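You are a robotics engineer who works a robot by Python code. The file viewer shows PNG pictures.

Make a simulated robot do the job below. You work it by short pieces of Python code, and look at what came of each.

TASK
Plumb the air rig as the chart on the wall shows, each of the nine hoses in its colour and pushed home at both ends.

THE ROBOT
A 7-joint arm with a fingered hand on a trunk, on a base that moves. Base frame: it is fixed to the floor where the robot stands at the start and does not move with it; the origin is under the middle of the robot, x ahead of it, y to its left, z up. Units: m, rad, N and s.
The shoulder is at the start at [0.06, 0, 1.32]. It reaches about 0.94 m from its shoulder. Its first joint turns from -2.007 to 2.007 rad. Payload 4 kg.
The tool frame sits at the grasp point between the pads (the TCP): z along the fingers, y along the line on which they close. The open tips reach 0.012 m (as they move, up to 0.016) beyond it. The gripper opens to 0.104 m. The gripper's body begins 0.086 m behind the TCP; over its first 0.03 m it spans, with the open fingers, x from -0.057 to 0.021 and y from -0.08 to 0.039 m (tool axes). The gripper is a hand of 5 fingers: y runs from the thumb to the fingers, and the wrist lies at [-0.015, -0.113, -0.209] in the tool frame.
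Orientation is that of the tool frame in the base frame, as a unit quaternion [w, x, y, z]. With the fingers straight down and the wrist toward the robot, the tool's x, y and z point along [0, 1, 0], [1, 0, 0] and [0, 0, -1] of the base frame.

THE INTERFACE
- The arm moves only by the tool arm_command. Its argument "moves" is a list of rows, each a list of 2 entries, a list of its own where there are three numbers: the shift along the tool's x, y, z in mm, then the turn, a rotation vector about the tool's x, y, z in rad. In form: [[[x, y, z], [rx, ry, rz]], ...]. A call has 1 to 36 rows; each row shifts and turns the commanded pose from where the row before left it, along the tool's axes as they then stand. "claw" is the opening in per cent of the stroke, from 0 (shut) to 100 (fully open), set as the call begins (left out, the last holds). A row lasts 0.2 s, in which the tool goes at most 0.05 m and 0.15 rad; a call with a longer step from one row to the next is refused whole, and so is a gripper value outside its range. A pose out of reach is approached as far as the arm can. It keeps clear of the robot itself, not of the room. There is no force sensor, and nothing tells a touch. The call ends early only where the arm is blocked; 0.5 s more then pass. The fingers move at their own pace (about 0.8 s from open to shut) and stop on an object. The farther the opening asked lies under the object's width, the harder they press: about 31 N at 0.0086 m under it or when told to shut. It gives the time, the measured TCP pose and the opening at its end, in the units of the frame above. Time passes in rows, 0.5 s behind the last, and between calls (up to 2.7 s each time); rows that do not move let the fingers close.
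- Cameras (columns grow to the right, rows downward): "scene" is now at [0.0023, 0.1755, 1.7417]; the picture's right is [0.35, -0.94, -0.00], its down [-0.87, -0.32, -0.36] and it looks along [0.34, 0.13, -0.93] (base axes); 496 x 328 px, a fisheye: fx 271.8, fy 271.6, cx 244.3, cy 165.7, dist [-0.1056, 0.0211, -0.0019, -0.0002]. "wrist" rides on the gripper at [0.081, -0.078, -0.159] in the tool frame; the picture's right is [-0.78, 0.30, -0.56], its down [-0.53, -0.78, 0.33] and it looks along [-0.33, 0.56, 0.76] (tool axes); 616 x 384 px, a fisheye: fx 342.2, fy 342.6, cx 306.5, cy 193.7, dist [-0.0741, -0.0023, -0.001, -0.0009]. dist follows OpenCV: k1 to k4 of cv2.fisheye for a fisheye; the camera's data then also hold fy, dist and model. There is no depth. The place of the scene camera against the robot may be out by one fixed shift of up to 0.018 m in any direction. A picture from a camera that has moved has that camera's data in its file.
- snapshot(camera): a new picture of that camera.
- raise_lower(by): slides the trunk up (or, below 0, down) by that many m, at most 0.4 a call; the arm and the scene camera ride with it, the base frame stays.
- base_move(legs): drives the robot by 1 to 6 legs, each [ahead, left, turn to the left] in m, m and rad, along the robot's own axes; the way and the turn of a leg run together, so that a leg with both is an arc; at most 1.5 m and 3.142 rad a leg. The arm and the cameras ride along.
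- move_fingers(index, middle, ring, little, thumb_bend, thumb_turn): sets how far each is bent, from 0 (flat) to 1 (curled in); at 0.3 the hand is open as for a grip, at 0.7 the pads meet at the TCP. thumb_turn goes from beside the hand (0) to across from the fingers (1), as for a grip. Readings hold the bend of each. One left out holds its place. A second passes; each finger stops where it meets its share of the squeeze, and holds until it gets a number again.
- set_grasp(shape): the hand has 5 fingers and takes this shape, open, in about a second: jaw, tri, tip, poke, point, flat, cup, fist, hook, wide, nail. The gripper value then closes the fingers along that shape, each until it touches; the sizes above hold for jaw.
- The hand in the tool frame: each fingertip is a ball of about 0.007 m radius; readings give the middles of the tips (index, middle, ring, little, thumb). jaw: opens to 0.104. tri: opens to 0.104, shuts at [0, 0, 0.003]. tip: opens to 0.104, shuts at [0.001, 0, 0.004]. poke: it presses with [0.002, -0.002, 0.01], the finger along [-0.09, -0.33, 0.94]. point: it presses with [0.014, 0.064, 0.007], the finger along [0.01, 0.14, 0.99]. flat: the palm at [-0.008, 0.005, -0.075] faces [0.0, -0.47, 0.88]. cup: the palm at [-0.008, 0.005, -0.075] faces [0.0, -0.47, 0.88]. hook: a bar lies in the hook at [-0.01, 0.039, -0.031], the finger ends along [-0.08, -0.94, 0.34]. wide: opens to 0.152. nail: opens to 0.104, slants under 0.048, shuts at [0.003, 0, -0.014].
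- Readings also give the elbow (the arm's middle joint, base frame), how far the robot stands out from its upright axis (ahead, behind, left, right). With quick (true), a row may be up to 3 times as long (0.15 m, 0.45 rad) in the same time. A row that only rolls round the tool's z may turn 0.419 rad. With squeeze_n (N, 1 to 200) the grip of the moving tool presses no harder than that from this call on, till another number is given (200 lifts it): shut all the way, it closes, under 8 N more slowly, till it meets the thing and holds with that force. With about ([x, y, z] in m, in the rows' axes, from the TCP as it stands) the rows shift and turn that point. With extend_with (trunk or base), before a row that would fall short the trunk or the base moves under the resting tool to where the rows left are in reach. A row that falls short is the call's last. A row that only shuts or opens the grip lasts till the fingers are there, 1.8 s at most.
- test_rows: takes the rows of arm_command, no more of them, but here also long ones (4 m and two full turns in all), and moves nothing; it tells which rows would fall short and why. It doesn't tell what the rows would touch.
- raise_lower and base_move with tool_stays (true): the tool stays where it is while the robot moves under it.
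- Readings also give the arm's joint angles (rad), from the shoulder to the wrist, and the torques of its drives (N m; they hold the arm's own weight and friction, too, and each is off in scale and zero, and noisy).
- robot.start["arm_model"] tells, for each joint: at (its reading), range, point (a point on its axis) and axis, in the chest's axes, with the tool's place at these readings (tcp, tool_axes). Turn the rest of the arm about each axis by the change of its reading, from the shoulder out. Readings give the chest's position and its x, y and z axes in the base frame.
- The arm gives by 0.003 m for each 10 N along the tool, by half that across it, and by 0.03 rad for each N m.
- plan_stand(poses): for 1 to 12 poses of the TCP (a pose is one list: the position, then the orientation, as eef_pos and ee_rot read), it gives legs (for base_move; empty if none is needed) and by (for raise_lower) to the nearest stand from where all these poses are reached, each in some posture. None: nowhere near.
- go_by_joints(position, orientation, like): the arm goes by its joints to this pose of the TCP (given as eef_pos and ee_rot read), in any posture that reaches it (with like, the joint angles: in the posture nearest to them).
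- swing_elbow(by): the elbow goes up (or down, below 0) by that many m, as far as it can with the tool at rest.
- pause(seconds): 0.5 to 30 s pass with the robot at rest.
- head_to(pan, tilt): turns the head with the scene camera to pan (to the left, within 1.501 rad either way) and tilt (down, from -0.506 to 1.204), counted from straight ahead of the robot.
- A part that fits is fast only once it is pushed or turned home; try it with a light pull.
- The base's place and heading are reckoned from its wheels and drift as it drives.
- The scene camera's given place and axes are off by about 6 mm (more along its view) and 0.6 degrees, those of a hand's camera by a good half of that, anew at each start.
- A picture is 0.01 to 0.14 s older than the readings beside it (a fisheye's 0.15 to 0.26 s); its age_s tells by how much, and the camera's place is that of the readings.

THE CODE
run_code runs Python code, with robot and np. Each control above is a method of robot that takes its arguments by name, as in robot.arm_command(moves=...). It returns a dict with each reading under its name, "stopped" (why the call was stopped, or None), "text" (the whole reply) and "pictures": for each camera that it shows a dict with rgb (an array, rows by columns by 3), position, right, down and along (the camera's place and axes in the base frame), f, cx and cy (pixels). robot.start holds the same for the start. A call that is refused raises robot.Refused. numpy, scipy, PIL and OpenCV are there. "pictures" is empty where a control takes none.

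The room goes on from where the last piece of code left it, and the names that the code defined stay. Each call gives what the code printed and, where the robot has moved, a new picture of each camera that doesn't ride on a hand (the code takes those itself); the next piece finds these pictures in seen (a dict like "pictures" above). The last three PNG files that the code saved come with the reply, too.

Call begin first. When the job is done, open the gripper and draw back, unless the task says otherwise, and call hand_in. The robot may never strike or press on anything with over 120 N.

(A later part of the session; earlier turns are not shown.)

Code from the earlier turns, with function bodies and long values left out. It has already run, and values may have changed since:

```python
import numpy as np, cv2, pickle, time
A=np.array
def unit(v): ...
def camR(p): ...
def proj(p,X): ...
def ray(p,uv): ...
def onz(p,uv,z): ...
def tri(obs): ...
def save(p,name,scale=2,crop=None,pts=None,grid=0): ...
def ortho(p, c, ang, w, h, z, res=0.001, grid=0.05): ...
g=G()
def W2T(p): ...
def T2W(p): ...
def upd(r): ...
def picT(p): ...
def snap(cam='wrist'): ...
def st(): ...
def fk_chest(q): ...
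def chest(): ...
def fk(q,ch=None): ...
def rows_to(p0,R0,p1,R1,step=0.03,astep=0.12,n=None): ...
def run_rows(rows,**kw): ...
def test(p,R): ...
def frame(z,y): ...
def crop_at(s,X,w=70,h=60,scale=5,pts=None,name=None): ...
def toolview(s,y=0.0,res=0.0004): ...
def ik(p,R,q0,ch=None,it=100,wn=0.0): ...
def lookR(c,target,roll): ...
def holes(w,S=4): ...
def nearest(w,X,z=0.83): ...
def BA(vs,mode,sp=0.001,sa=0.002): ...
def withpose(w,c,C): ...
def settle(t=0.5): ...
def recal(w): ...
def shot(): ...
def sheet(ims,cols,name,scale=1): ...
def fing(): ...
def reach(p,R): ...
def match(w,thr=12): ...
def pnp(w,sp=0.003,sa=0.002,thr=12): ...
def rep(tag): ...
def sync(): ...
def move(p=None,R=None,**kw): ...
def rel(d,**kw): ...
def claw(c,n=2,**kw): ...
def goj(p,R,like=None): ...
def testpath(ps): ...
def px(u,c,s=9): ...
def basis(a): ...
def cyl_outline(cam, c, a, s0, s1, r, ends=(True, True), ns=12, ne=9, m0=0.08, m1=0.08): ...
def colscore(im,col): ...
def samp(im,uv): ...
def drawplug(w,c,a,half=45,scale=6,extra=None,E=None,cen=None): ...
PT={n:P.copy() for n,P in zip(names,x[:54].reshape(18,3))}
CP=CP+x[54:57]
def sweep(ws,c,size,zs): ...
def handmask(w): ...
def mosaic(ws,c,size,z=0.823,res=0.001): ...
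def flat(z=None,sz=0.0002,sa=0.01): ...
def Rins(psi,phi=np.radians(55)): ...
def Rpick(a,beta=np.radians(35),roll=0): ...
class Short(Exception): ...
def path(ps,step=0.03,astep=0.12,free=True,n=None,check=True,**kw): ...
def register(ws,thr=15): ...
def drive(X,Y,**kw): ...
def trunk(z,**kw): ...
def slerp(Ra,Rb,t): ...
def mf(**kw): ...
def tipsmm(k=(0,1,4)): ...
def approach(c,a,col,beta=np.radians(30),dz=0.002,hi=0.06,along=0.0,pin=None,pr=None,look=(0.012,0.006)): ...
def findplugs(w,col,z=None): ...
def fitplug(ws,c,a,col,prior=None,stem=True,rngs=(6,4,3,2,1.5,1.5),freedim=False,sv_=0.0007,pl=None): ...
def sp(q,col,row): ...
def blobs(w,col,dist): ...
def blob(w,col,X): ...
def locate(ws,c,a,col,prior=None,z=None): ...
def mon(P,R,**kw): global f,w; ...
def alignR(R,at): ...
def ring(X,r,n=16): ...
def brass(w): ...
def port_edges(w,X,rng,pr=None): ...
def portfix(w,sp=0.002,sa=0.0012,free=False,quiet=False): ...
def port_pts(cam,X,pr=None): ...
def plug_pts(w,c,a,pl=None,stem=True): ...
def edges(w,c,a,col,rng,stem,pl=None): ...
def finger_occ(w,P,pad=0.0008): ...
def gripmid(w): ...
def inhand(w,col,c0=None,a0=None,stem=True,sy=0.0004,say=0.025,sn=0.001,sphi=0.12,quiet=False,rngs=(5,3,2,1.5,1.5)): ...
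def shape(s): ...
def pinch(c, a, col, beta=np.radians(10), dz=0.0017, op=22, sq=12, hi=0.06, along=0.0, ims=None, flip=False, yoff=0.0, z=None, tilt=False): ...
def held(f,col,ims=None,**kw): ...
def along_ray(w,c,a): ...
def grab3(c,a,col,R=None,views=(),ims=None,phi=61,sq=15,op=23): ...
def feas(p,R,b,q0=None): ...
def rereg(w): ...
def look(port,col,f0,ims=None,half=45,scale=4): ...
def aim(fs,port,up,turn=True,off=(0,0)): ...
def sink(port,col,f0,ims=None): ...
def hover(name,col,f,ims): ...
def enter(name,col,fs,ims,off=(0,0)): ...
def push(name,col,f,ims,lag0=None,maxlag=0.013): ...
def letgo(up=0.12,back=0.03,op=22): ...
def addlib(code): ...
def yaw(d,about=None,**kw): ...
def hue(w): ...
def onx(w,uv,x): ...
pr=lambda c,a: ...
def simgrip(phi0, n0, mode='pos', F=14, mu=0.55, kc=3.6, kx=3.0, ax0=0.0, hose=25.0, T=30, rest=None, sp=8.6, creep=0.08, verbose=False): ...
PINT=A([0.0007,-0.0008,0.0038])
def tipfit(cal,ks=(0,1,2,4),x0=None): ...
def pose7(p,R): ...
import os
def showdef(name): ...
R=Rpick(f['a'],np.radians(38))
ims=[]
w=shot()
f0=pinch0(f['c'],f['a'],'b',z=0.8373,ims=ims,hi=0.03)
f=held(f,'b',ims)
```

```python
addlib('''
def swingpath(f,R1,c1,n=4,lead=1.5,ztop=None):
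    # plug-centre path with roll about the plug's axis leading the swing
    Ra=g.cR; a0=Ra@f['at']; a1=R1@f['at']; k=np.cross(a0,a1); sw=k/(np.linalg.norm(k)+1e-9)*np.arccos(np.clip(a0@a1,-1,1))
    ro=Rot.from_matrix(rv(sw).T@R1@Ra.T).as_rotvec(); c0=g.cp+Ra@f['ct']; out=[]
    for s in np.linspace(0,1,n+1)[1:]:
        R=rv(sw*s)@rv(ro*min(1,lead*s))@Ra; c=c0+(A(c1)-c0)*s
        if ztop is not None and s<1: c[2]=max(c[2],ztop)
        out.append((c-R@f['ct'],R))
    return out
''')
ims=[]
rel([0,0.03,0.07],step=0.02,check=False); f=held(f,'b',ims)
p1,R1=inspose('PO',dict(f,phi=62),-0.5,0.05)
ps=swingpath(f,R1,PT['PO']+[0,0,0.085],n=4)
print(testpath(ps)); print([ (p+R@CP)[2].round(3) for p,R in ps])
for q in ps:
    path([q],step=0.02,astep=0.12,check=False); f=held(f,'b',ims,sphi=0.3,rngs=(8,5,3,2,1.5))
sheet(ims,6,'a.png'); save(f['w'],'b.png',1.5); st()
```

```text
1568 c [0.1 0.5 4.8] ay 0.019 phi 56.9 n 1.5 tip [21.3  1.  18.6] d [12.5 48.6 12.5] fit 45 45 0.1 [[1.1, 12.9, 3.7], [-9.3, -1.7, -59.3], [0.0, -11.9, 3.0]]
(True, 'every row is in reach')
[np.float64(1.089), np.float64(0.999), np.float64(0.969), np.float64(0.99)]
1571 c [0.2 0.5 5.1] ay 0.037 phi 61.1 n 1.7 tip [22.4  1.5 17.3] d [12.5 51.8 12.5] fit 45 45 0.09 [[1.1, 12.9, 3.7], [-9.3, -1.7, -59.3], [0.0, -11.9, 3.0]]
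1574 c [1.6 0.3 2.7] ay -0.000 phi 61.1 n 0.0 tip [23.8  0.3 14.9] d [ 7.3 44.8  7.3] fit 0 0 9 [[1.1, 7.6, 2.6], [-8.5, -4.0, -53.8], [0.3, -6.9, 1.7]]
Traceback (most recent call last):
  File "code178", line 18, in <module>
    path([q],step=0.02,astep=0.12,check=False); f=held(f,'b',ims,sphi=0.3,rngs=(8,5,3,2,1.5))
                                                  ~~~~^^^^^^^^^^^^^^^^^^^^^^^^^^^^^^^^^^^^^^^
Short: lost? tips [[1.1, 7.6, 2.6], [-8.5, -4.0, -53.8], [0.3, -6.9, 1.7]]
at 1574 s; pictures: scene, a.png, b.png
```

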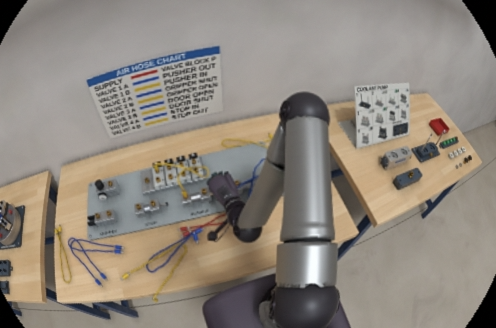

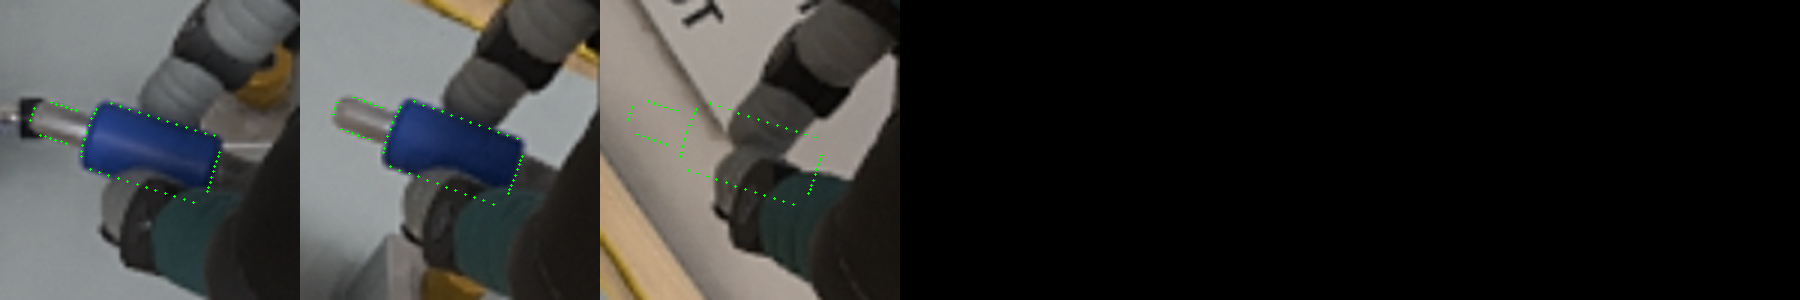

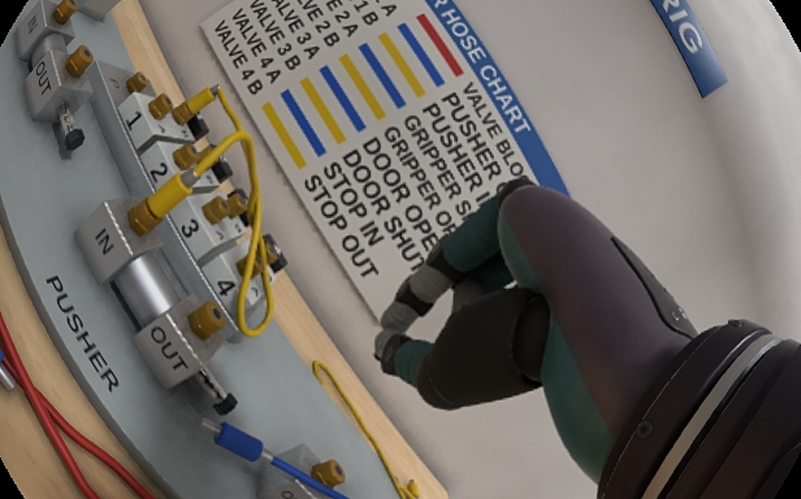

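```python
print(tipsmm()); claw(22,3); 
w=spy([0.72,-0.42,0.85],psi=-0.5,h=0.25); wa=w; save(w,'a.png',2)
for n in ['register','jac','tipsmm','mf','shape']: showdef(n)
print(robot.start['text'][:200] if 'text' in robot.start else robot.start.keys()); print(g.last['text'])
```

```text
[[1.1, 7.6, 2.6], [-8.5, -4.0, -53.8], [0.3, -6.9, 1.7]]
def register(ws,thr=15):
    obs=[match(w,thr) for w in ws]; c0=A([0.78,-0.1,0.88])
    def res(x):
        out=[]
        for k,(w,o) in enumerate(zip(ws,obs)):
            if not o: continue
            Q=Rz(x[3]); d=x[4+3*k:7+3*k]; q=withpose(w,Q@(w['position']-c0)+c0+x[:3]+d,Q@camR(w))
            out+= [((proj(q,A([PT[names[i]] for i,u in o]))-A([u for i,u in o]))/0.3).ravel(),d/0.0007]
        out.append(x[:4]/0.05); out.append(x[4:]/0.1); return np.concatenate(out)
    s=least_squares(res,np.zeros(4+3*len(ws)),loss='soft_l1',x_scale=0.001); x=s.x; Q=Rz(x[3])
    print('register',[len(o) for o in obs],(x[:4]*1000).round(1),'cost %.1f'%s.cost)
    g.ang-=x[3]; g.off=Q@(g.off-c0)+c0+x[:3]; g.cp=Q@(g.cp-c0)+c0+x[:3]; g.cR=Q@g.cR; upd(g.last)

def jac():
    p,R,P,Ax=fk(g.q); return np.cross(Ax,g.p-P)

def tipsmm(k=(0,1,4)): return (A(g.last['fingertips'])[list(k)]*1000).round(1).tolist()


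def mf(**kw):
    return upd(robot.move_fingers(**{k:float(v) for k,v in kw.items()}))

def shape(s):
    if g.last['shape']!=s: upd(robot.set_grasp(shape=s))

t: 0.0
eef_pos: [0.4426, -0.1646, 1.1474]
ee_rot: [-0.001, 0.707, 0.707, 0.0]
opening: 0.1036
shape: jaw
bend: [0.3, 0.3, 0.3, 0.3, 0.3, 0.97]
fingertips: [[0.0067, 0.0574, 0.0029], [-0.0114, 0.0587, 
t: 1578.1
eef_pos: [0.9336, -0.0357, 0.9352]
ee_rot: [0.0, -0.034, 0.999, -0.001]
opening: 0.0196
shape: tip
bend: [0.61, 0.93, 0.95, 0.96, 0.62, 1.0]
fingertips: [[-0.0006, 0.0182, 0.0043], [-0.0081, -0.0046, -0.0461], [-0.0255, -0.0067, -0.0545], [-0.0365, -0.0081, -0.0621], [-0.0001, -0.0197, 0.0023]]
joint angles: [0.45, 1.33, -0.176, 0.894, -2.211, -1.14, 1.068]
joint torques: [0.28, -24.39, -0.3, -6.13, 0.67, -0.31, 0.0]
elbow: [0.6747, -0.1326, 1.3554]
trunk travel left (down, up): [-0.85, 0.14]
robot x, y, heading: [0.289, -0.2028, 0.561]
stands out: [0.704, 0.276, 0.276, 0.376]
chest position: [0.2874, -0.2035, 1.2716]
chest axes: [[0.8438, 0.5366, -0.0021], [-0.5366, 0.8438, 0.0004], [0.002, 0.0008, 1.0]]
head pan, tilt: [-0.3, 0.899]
at 1578 s; pictures: scene, a.png
```

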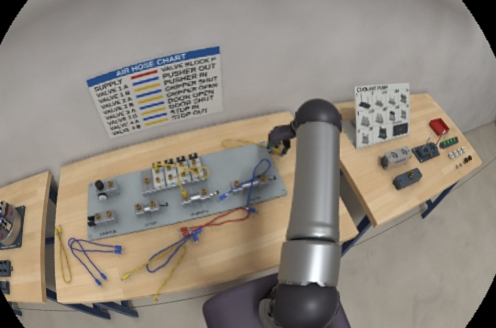

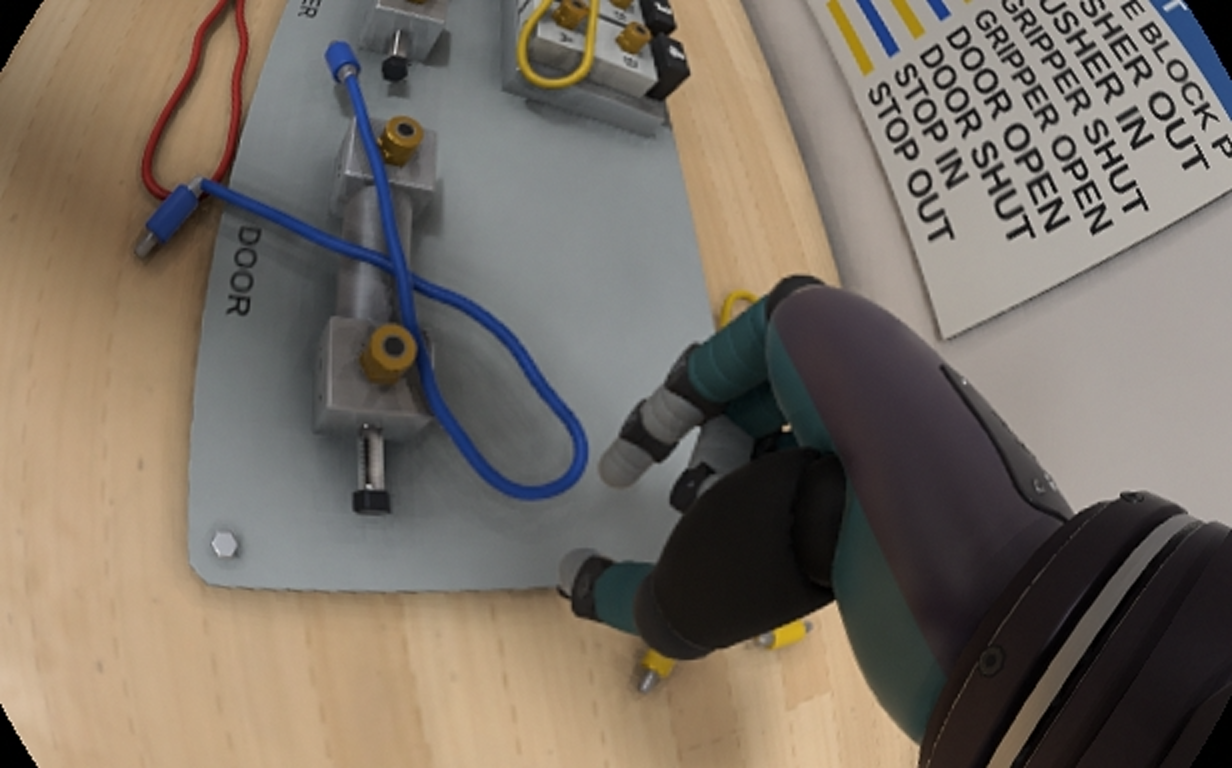

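```python
R=Rins(-0.4,np.radians(55)); port=PT['PI']
pp=port+[0,0,0.016]-R@PINT-R[:,2]*0.07
goodpose(pp+[0,0,0.05],R)
f=goto_plug(port,'y',R,PINT,0.001,f=dict(c=port+[0,0,0.014],a=A([0,0,-1.])))
p0=g.cp.copy(); h=A([np.cos(-0.4),np.sin(-0.4),0])
def holdtest(c,sq=200,N=7,stp=0.0007):
    claw(c,4,squeeze_n=sq); settle(); T0=A(g.last['joint torques']); t0=tipsmm((0,4)); q0=g.p.copy(); print('claw',c,'sq',sq,t0,'open',g.last['opening'])
    for k in range(N):
        rel(-h*stp,free=False,check=False); T=A(g.last['fingertips'])
        print('  moved %.1f'%((q0-g.p)@h*1000),'F %.1f'%(-force(T0)@h),'gap %.1f'%((T[0][1]-T[4][1])*1000),'z',(T[[0,4],2]*1000).round(1))
        if T[0][1]-T[4][1]<0.017: break
    claw(22,3); move(p0-h*0.002,None,free=False,check=False); move(p0+h*0.0005,None,free=False,check=False)
holdtest(6,N=9)
f=seat(port,'y',f)
```

```text
posture [-0.4   0.95  0.09  2.1   0.15 -1.02 -1.26]
1587 gap 2.7 a [ 0.15 -0.04] fit 33 0.33 57 grip-c [ 3.2 -1.2  1.3] lag [-0.5  0.1 -1.6] tq -19.27 y [ 18.2 -19.7]
centred to [-0.5  0.4  0.9]
claw 6 sq 200 [[1.9, 10.3, 4.2], [0.0, -11.9, 2.5]] open 0.0113
  moved -0.0 F 0.4 gap 22.2 z [4.2 2.5]
  moved 0.1 F 2.2 gap 22.2 z [4.2 2.5]
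  moved 2.1 F 2.6 gap 23.1 z [3.6 2.1]
  moved 2.1 F 2.7 gap 23.1 z [3.6 2.1]
  moved 1.7 F 4.4 gap 23.1 z [3.6 2.1]
  moved 2.0 F 6.1 gap 23.1 z [3.6 2.1]
  moved 12.0 F -9.1 gap 5.7 z [ 1.3 -0.1]
1596 gap 3.0 a [ 0.11 -0.  ] fit 34 0.31 57 grip-c [ 3.7 -0.6  1.8] lag [-0.9  0.6 -2.2] tq -19.14 y [ 18.7 -18.8]
at 1596 s; pictures: scene
```

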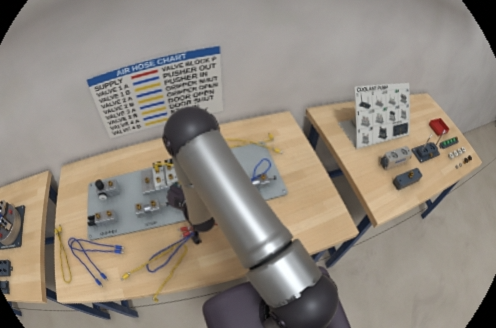

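```python
def holdtest(c,sq=200,N=7,stp=0.0007):
    claw(c,4,squeeze_n=sq); settle(); T0=A(g.last['joint torques']); q0=g.p.copy(); w=shot(); ims.append(drawplug(w,f['c'],f['a'],45,3,cen=port+[0,0,0.018])); print('claw',c,'sq',sq,tipsmm(),'open',g.last['opening']); out=[]
    for k in range(N):
        rel(-h*stp,free=False,check=False); T=A(g.last['fingertips'])
        out.append('%.1f/%.1fN/%.1f'%((q0-g.p)@h*1000,-force(T0)@h,(T[0][1]-T[4][1])*1000))
        if T[0][1]-T[4][1]<0.020 or -force(T0)@h>7: break
    print('   ',' '.join(out),tipsmm())
    claw(22,3); move(p0-h*0.002,None,free=False,check=False); move(p0+h*0.0005,None,free=False,check=False)
ims=[]; p0=p0-h*0.002; move(p0-h*0.002,None,free=False,check=False); move(p0+h*0.0005,None,free=False,check=False); f=seat(port,'y',f)
for c in (11,9.5,8): holdtest(c,N=12)
f=seat(port,'y',f,ims); sheet(ims,4,'a.png')
```

```text
1597 gap 2.6 a [ 0.04 -0.01] fit 32 0.34 61 grip-c [-0.5  0.4  2.5] lag [ 0.2  0.3 -2.5] tq -19.02 y [ 18.7 -18.8]
claw 11 sq 200 [[1.1, 12.9, 4.5], [-8.4, -2.3, -53.5], [-0.2, -14.6, 3.0]] open 0.0125
    -0.2/1.1N/25.5 0.3/2.7N/25.5 0.6/1.6N/25.5 0.7/2.6N/25.5 3.8/1.1N/26.3 4.1/0.5N/25.4 4.2/0.4N/23.1 4.9/1.6N/27.7 5.3/1.6N/27.3 5.6/0.8N/27.3 7.5/1.9N/27.3 7.6/0.9N/27.3 [[1.0, 12.6, 3.6], [-8.6, -2.6, -47.5], [0.1, -14.7, 3.3]]
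claw 9.5 sq 200 [[0.4, 12.6, 4.2], [-9.2, -2.2, -59.3], [0.7, -13.3, 2.1]] open 0.0138
    -0.1/0.0N/25.9 1.0/1.7N/24.2 1.1/1.0N/24.2 0.6/4.2N/24.6 3.2/1.6N/23.1 4.6/0.3N/22.3 4.6/-1.8N/22.7 4.9/-0.2N/24.1 5.5/-0.1N/26.1 6.2/1.2N/25.0 6.4/1.4N/25.0 7.6/-0.6N/25.0 [[0.6, 12.0, 3.7], [-8.4, -3.1, -46.6], [-0.1, -13.0, 2.5]]
claw 8 sq 200 [[2.2, 11.1, 2.9], [-7.6, -1.3, -59.1], [0.0, -12.2, 2.5]] open 0.0125
    0.9/-0.3N/24.0 1.3/0.4N/23.7 0.2/2.6N/24.3 6.3/-5.2N/12.1 [[4.2, 6.1, 2.2], [-7.6, -1.3, -59.1], [1.6, -6.0, 1.2]]
1632 gap 3.1 a [0.1 0. ] fit 35 0.22 64 grip-c [0.6 1.7 1.9] lag [ 0.5 -0.9 -3.2] tq -19.17 y [ 19.1 -18.8]
at 1632 s; pictures: scene, a.png
```

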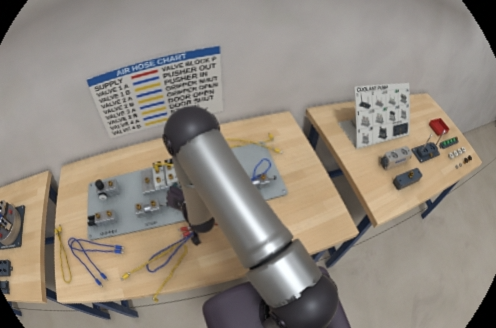

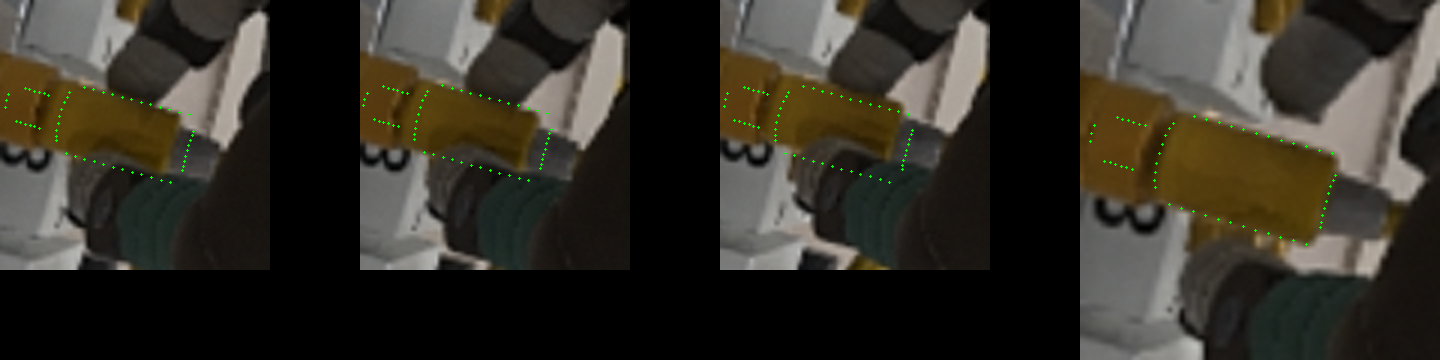

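```python
src=open('lib.py').read()
print([l[:160] for l in src.split('\n') if 'nail' in l]); print(sorted(os.listdir('.'))[:40])
move(g.cp-g.cR[:,2]*0.04,None)
ims=[]; w=levelview('PI',-0.4,up=0.04,hi=0.02); o=gaps(w,['PI','1B'],'yy',ims)
save(w,'b.png',2); sheet(ims,2,'a.png')
```

```text
[]
['.link', '.mark', '.new', '.shown', 'a.png', 'b.png', 'c.png', 'cal.pkl', 'lib.py', 'now.json', 'pics', 'printed.txt']
cam [ 0.4937 -0.1275  0.8994]
portfix 54 61 [ 0.4  0.2 -0.   0.   0.  -0.1] sd [0.3 0.1 2. ]
PI gap 0.3 [ 0.04 -0.02] 27 35 0.39
1B gap -0.8 [0.06 0.03] 33 35 0.24
at 1634 s; pictures: scene, b.png, a.png
```

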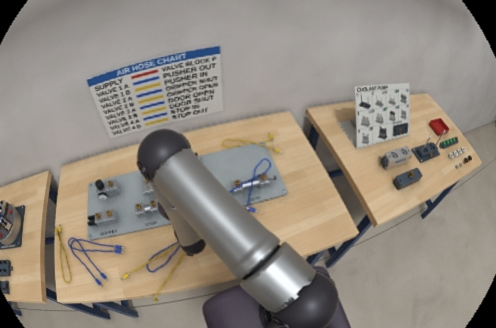

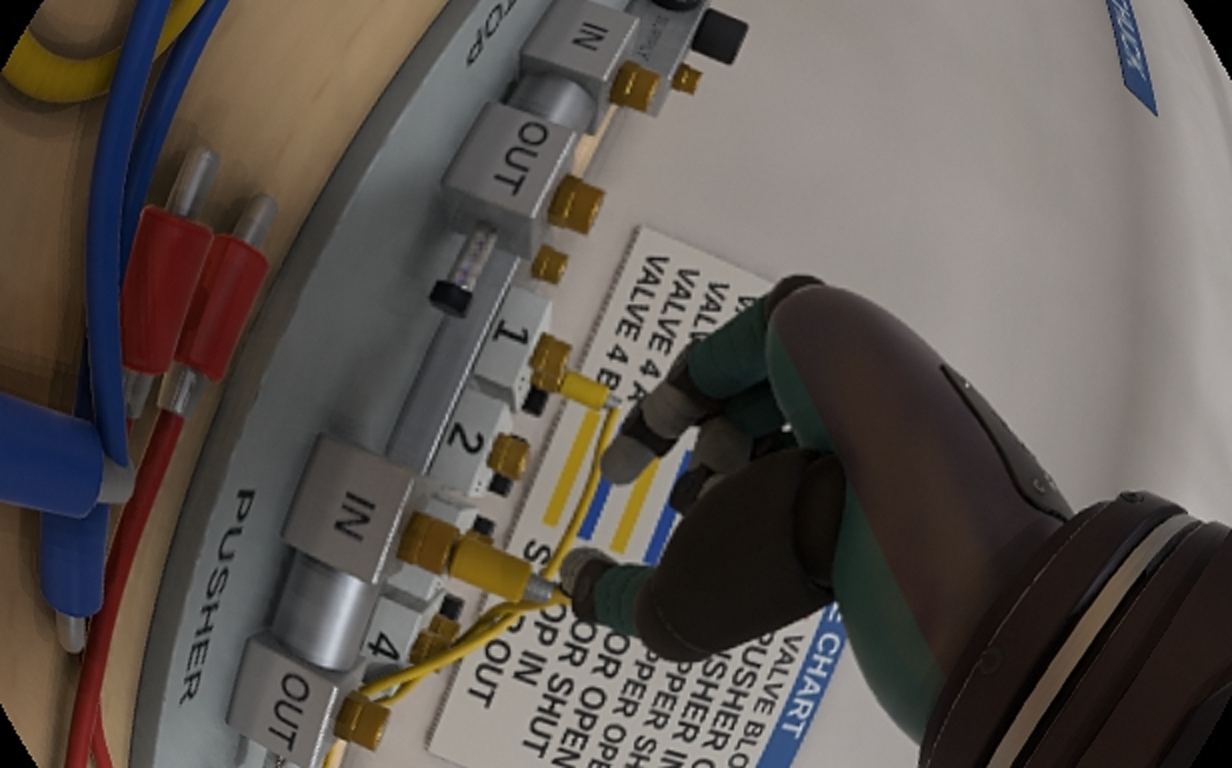

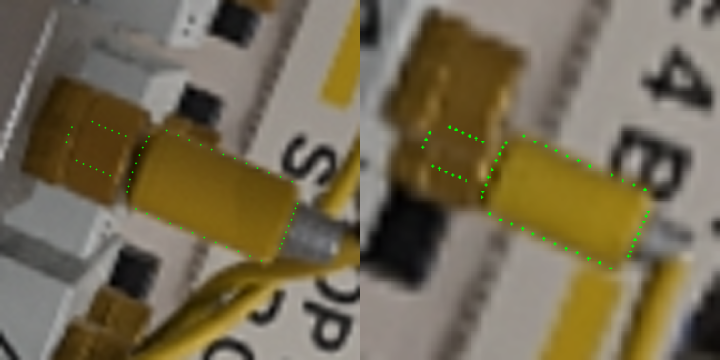

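```python
fly([0.6,-0.35,1.02],Rins(-0.5,0.3),zmin=1.0)
upd(robot.set_grasp(shape='nail')); ims=[]
for c in (46,35,28,22,16,12,8,4,0.0):
    claw(c,4,squeeze_n=200); print(c,g.last['opening'],tipsmm(),g.last['bend'])
    if c in (46,22,12,4): ims.append(shot()['rgb'][130:370,230:470])
claw(22,3); sheet(ims,4,'a.png',2)
```

```text
46 0.0471 [[0.8, 31.1, -14.3], [-10.2, -3.8, -46.6], [1.6, -32.1, -14.0]] [0.6, 0.93, 0.95, 0.96, 0.38, 1.0]
35 0.0369 [[2.6, 26.1, -13.7], [-10.2, -3.8, -46.6], [1.4, -25.5, -15.0]] [0.67, 0.93, 0.95, 0.96, 0.46, 1.0]
28 0.0291 [[1.9, 22.5, -14.3], [-10.2, -3.8, -46.6], [2.0, -21.9, -14.7]] [0.7, 0.93, 0.95, 0.96, 0.5, 1.0]
22 0.0223 [[3.1, 18.1, -13.7], [-10.2, -3.8, -46.6], [2.6, -19.5, -14.9]] [0.72, 0.93, 0.95, 0.96, 0.5, 1.0]
16 0.016 [[3.1, 14.8, -13.3], [-10.2, -3.8, -46.6], [2.6, -16.0, -15.5]] [0.73, 0.93, 0.95, 0.96, 0.5, 1.0]
12 0.0138 [[3.5, 13.5, -14.5], [-9.2, -4.1, -48.7], [3.6, -13.7, -14.3]] [0.73, 0.93, 0.95, 0.96, 0.5, 1.0]
8 0.0087 [[2.9, 10.7, -14.5], [-9.1, -3.6, -48.5], [1.4, -11.6, -15.3]] [0.74, 0.93, 0.95, 0.96, 0.5, 1.0]
4 0.0043 [[4.3, 9.4, -14.2], [-9.3, -3.9, -47.0], [2.8, -10.1, -14.4]] [0.75, 0.93, 0.95, 0.96, 0.5, 1.0]
0.0 0.0 [[3.9, 3.9, -14.6], [-9.0, -4.1, -57.2], [1.7, -5.2, -15.3]] [0.76, 1.0, 1.0, 1.0, 0.53, 1.0]
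at 1655 s; pictures: scene, a.png
```

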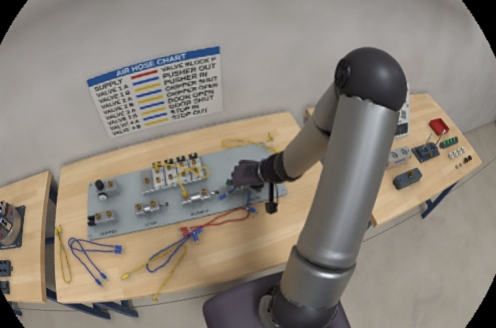

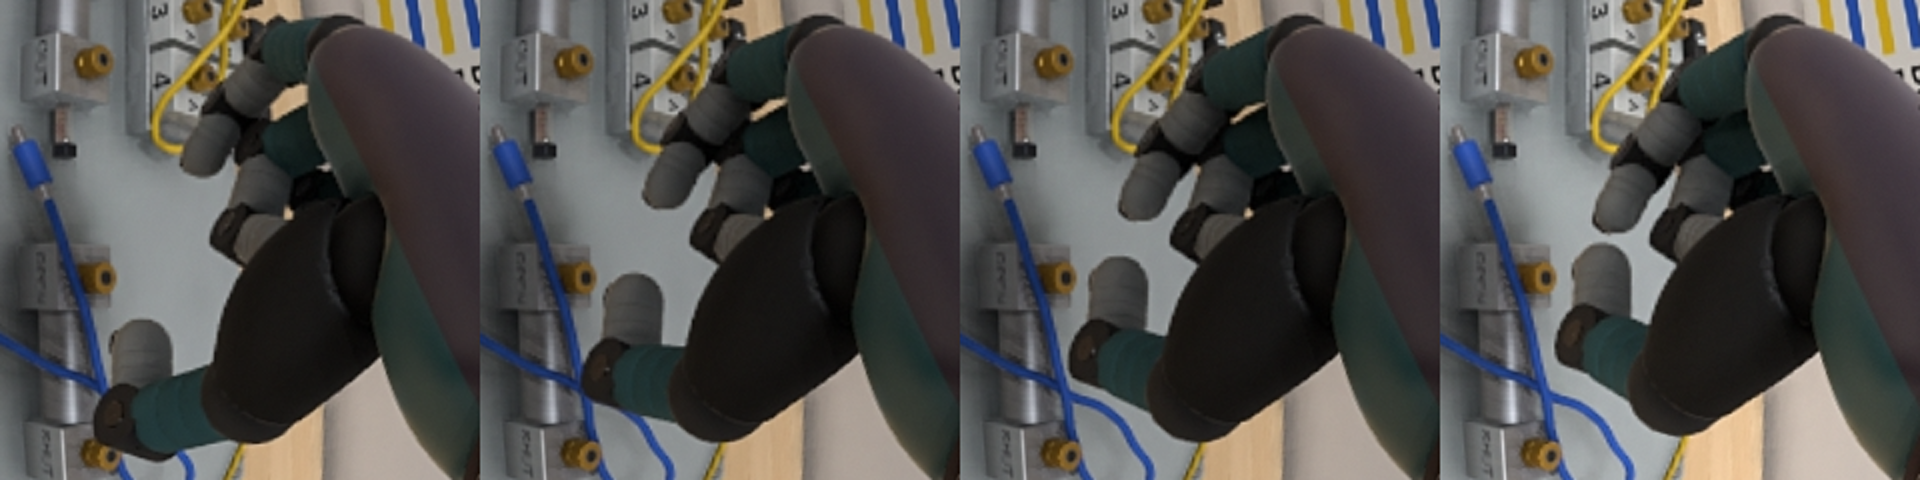

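```python
addlib('''
PNAIL=A([0.0028,-0.0005,-0.0145])
''')
R=Rins(-0.4,np.radians(60)); port=PT['PI']
pp=port+[0,0,0.016]-R@PNAIL-R[:,2]*0.07
fly(pp,R,zmin=1.0)
f=goto_plug(port,'y',R,PNAIL,0.001,f=dict(c=port+[0,0,0.014],a=A([0,0,-1.])),back=0.035)
ims=[]; p0=g.cp-h*0.0005
for c in (10,8,6): holdtest(c,N=14)
f=seat(port,'y',f,ims); sheet(ims,4,'a.png'); save(f['w'],'b.png',1.5)
```

```text
1661 gap -0.2 a [0.04 0.  ] fit 27 0.25 26 grip-c [0.  0.2 1.7] lag [0.2 0.5 0.8] tq -19.52 y [ 18.7 -18.8]
1662 gap -0.7 a [-0.01  0.02] fit 20 0.32 24 grip-c [1.1 1.5 1.2] lag [-0.6 -0.3  1. ] tq -19.35 y [ 18.7 -18.8]
1664 gap -0.3 a [0.02 0.03] fit 20 0.33 25 grip-c [1.5 1.3 1.2] lag [-1.2 -0.4  0.5] tq -19.94 y [ 18.7 -18.8]
1665 gap 0.1 a [0.08 0.05] fit 24 0.41 23 grip-c [2.1 0.7 0.3] lag [-1.5  0.3  0.8] tq -19.25 y [ 18.7 -18.8]
centred to [-0.7 -0.2 -0.2]
claw 10 sq 200 [[2.8, 11.8, -14.6], [-9.1, -2.8, -54.2], [2.0, -14.1, -14.9]] open 0.0113
    0.7/1.2N/26.7 0.7/-0.2N/26.4 1.3/1.8N/28.3 2.2/1.3N/26.2 3.7/3.4N/25.8 4.0/1.7N/26.9 5.4/0.9N/25.6 5.8/1.3N/25.9 6.6/0.1N/26.5 6.9/2.4N/26.5 8.2/2.3N/27.4 8.4/1.1N/26.3 7.6/2.5N/26.3 10.0/3.0N/26.4 [[3.1, 12.9, -14.1], [-7.3, -3.7, -47.4], [2.4, -13.5, -15.4]]
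claw 8 sq 200 [[2.9, 11.3, -14.3], [-9.3, -2.5, -58.1], [3.1, -12.9, -15.3]] open 0.0102
    0.1/1.6N/24.2 0.4/2.3N/24.2 2.9/3.6N/24.8 3.0/3.0N/24.8 2.9/4.1N/25.1 3.9/4.8N/25.4 4.0/4.7N/25.4 5.1/5.5N/24.4 5.2/4.2N/24.4 7.6/5.0N/24.4 8.0/3.7N/24.2 7.8/4.2N/24.4 8.7/4.5N/24.6 8.7/4.7N/25.6 [[3.2, 11.4, -13.5], [-8.8, -3.0, -56.8], [2.7, -14.2, -14.7]]
claw 6 sq 200 [[4.0, 11.9, -13.6], [-8.3, -2.0, -59.1], [3.4, -12.0, -15.7]] open 0.0102
    0.0/1.6N/23.9 0.2/0.5N/23.9 0.6/3.3N/23.9 1.9/4.8N/23.9 2.2/5.2N/23.9 1.1/6.1N/24.6 1.2/5.6N/24.6 3.6/7.2N/24.6 [[4.2, 11.9, -12.7], [-8.3, -2.0, -59.1], [3.3, -12.7, -16.1]]
1703 gap -1.0 a [0.04 0.02] fit 22 0.39 23 grip-c [ 0.2  0.6 -0. ] lag [-0.   0.4  2.3] tq -19.64 y [ 20.5 -19. ]
at 1703 s; pictures: scene, a.png, b.png
```

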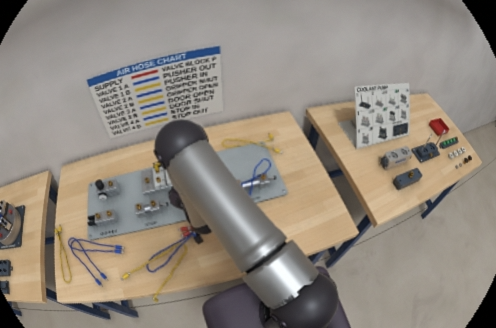

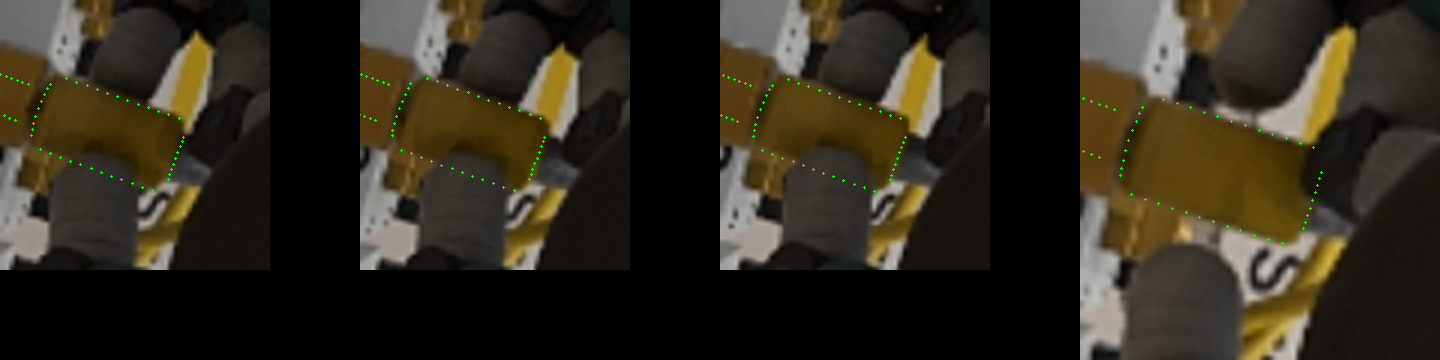

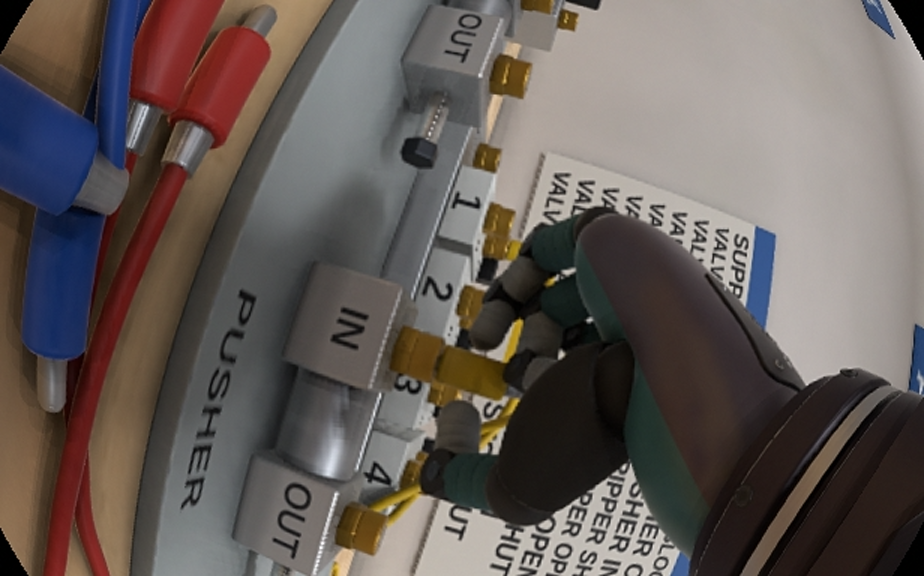

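```python
move(g.cp-g.cR[:,2]*0.05,None)
c=onz(wa,A([170.5,29.]),0.845); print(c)
vs=views2(c,psis=(-0.3,-1.0),zmin=0.98)
ff=fit2(vs,c,[-0.3,0.9,-0.35],'b'); sheet(vs,2,'a.png',1.4)
showdef('edges'); showdef('handmask') 
```

```text
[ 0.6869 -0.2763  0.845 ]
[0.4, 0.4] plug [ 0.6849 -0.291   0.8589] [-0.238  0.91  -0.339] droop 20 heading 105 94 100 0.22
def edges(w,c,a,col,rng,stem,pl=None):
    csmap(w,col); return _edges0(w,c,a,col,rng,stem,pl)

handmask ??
at 1709 s; pictures: scene, b.png, a.png
```

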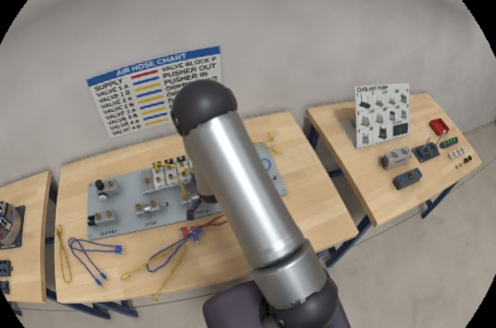

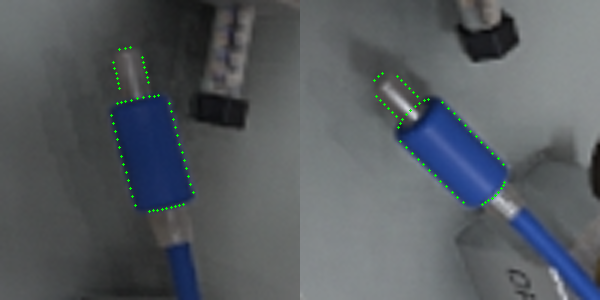

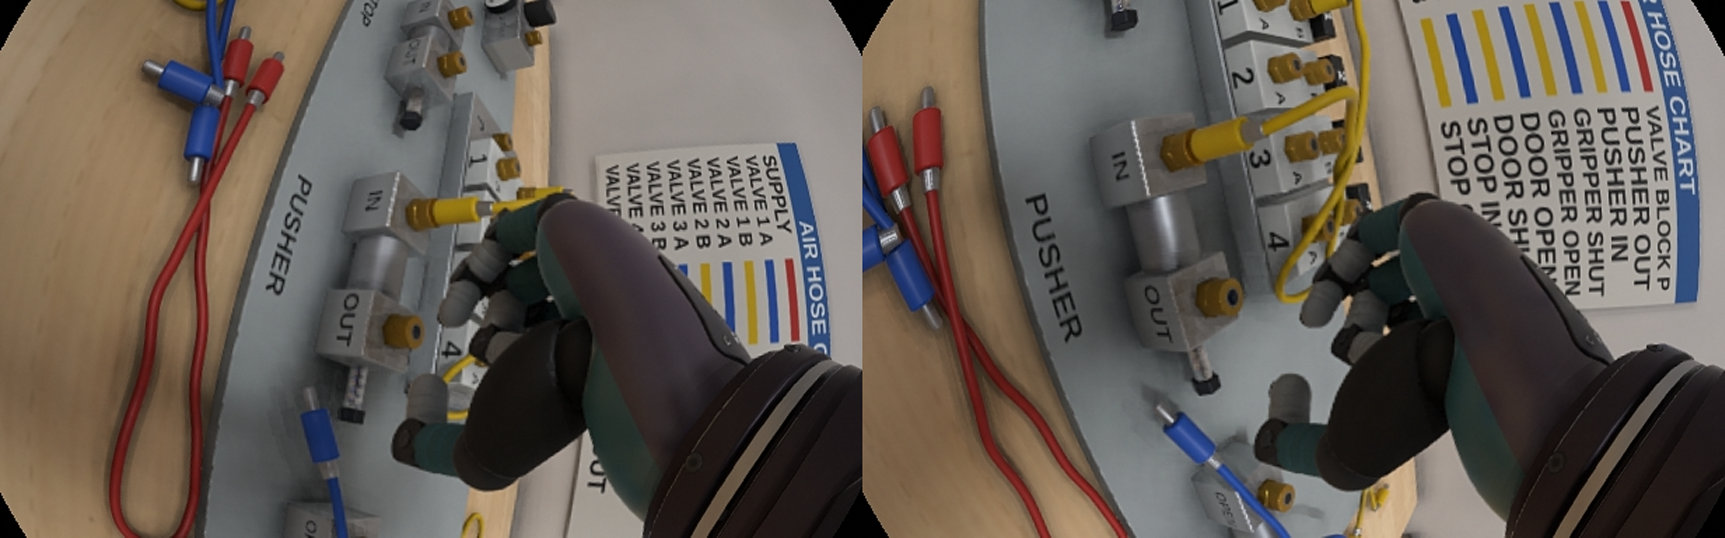

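```python
ims=[]; yh=A([np.cos(0.45),0.25,np.sin(0.45)])
R=Rgrab(ff['a'],yh,58); goodpose(ff['c']+[0,0,0.13],R)
f0=pregrab(ff['c'],ff['a'],'b',lambda a:Rgrab(a,yh,58),PNAIL,'nail',views=vs,ims=ims)
claw(7,4,squeeze_n=200); f=held(f0,'b',ims)
rel([0,0,0.03],step=0.012,check=False); f=held(f,'b',ims)
sheet(ims,4,'a.png'); save(f['w'],'b.png',1.5)
```

```text
posture [-0.01  0.97 -0.3   1.98 -0.89 -1.09  0.56]
plug [ 0.6846 -0.2908  0.8578] [-0.206  0.907 -0.368] 165 173 0.22 [[-0.9, -0.2, -1.1], [-0.1, 1.0, -0.7]]
pre ax -0.0 y -4.8 n 2.4 [-2.1 -2.3 -3.7] 37
Traceback (most recent call last):
  File "code186", line 3, in <module>
    f0=pregrab(ff['c'],ff['a'],'b',lambda a:Rgrab(a,yh,58),PNAIL,'nail',views=vs,ims=ims)
Short: plug pushed
at 1718 s; pictures: scene, a.png, b.png
```

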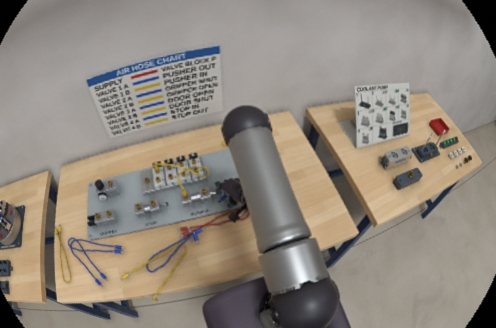

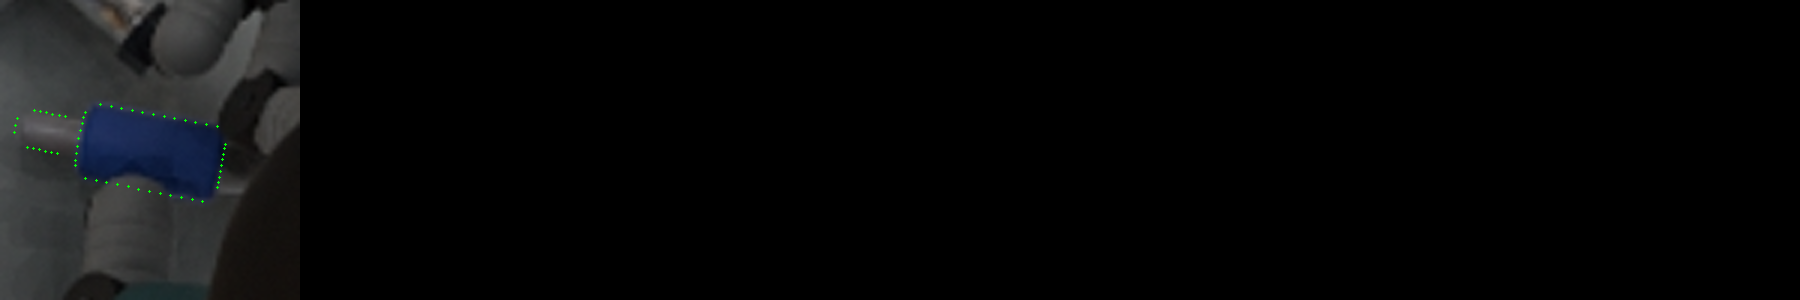

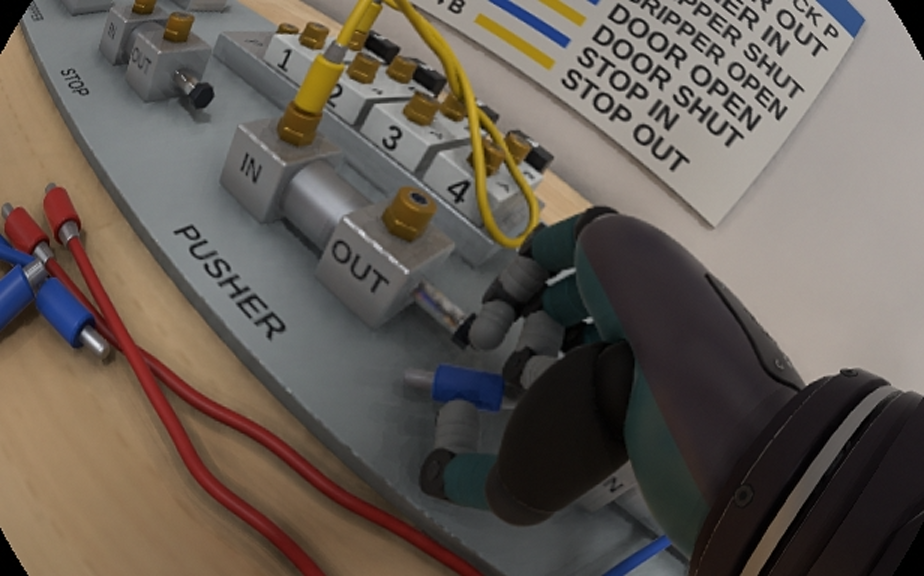

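```python
mf(middle=1,ring=1,little=1); print((A(g.last['fingertips'])*1000).round(1))
ims=[]; c=ff['c']; a=ff['a']
for k in range(3):
    w=shot(); f=fitplug([w],c,a,'b',along_ray(w,c,a),rngs=(8,6,4,3,2,1.5)); ct=w['tR'].T@(f['c']-w['tp']); at=w['tR'].T@f['a']; nn=unit(np.cross(at,[0,1,0])); e=ct-PNAIL
    print('ax %.1f y %.1f n %.1f'%(e@at*1000,e[1]*1000,e@nn*1000),at.round(2),((f['c']-c)*1000).round(1),f['n']); ims.append(drawplug(w,f['c'],f['a'],50,3))
    if np.linalg.norm(e)<0.0018 or k==2: break
    rel(g.cR@e*0.7,free=False,check=False)
sheet(ims,4,'a.png'); save(w,'b.png',1.5)
```

```text
[[  2.2  20.5 -13.9]
 [ -9.7  -7.2 -56.8]
 [-24.8 -10.4 -62. ]
 [-36.1  -9.4 -67.4]
 [  3.1 -19.  -14.7]]
ax -0.3 y -1.7 n -0.5 [ 0.86 -0.03  0.5 ] [-1.4 -0.2 -2. ] 46
at 1719 s; pictures: scene, a.png, b.png
```

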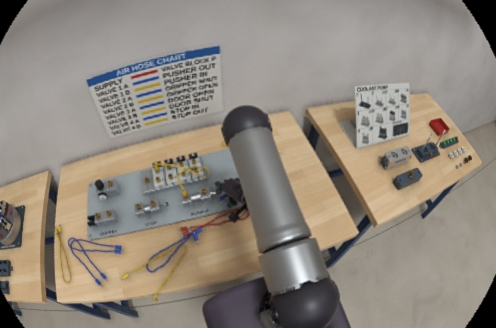

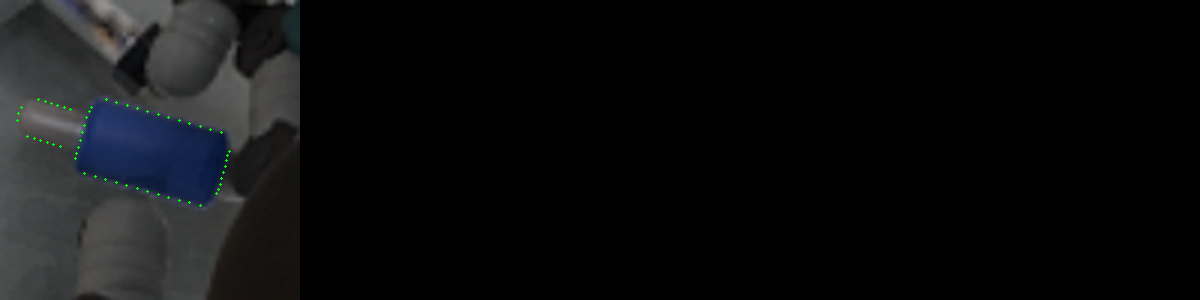

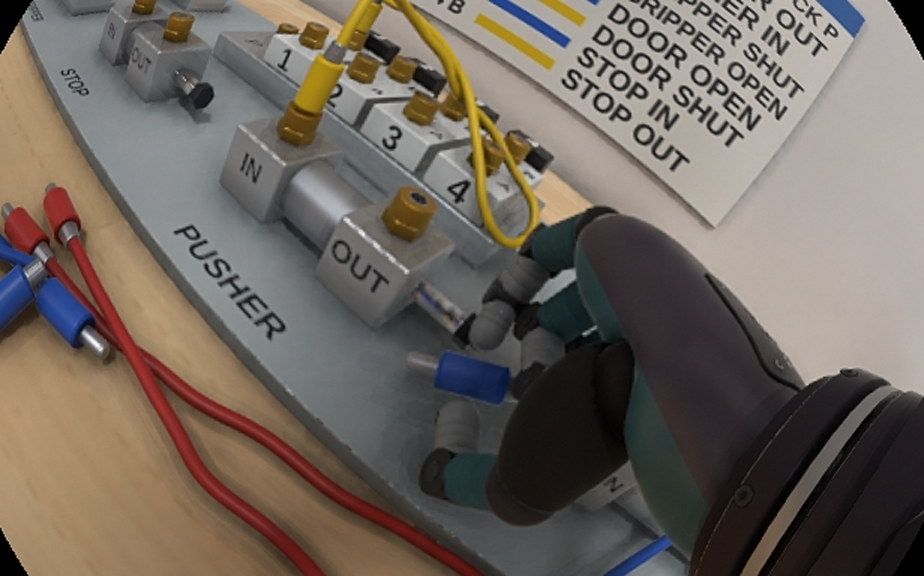

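```python
ims=[]; f0=dict(ct=PNAIL,at=at)
claw(7,4,squeeze_n=200); f=held(f0,'b',ims)
rel([0,0,0.03],step=0.012,check=False); f=held(f,'b',ims)
rel([0,0,0.05],step=0.02,check=False); f=held(f,'b',ims)
p1,R1=inspose('PO',dict(f,phi=62),-0.4,0.05)
ps=swingpath(f,R1,PT['PO']+[0,0,0.075],n=3,lead=1.3)
print(testpath(ps)); print([ (p+R@CP)[2].round(3) for p,R in ps])
for q in ps:
    path([q],step=0.02,astep=0.12,check=False); f=held(f,'b',ims,sphi=0.3,rngs=(8,5,3,2,1.5))
sheet(ims,6,'a.png'); save(f['w'],'b.png',1.5); st()
```

```text
1722 c [  0.6  -1.8 -10.2] ay -0.035 phi 52.4 n 4.8 tip [20.7 -2.7  5.3] d [14.1 31.4 13.8] fit 42 42 0.12 [[4.6, 11.3, -13.5], [-9.3, -3.2, -57.3], [2.3, -14.8, -14.6]]
1724 c [  1.1  -2.2 -10.5] ay -0.012 phi 59.5 n 3.8 tip [22.9 -2.5  2.4] d [13.4 34.9 13.3] fit 43 44 0.19 [[3.1, 10.8, -13.3], [-9.3, -2.8, -57.1], [2.3, -14.8, -14.6]]
1725 c [  1.   -2.1 -10.3] ay 0.022 phi 72.1 n 4.0 tip [25.1 -1.5 -2.6] d [13.3 40.9 13.5] fit 36 36 0.13 [[3.1, 10.8, -13.3], [-8.6, -2.8, -56.4], [2.3, -14.8, -14.6]]
(True, 'every row is in reach')
[np.float64(1.001), np.float64(0.949), np.float64(0.927)]
1728 c [  1.2  -1.9 -10.2] ay 0.011 phi 92.3 n 3.9 tip [ 26.5  -1.6 -11.2] d [13.1 46.6 13.1] fit 34 34 0.16 [[3.1, 10.8, -13.3], [-8.6, -2.8, -56.4], [3.6, -14.1, -15.1]]
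1730 c [  0.7  -0.7 -15.2] ay -0.012 phi 90.2 n -0.5 tip [ 26.   -1.  -15.3] d [11.6 32.1 11.6] fit 8 10 0.44 [[3.7, 10.9, -14.1], [-8.0, -4.1, -47.1], [2.1, -12.3, -15.2]]
Traceback (most recent call last):
  File "code188", line 9, in <module>
    path([q],step=0.02,astep=0.12,check=False); f=held(f,'b',ims,sphi=0.3,rngs=(8,5,3,2,1.5))
                                                  ~~~~^^^^^^^^^^^^^^^^^^^^^^^^^^^^^^^^^^^^^^^
Short: lost? tips [[3.7, 10.9, -14.1], [-8.0, -4.1, -47.1], [2.1, -12.3, -15.2]]
at 1731 s; pictures: scene, a.png, b.png
```

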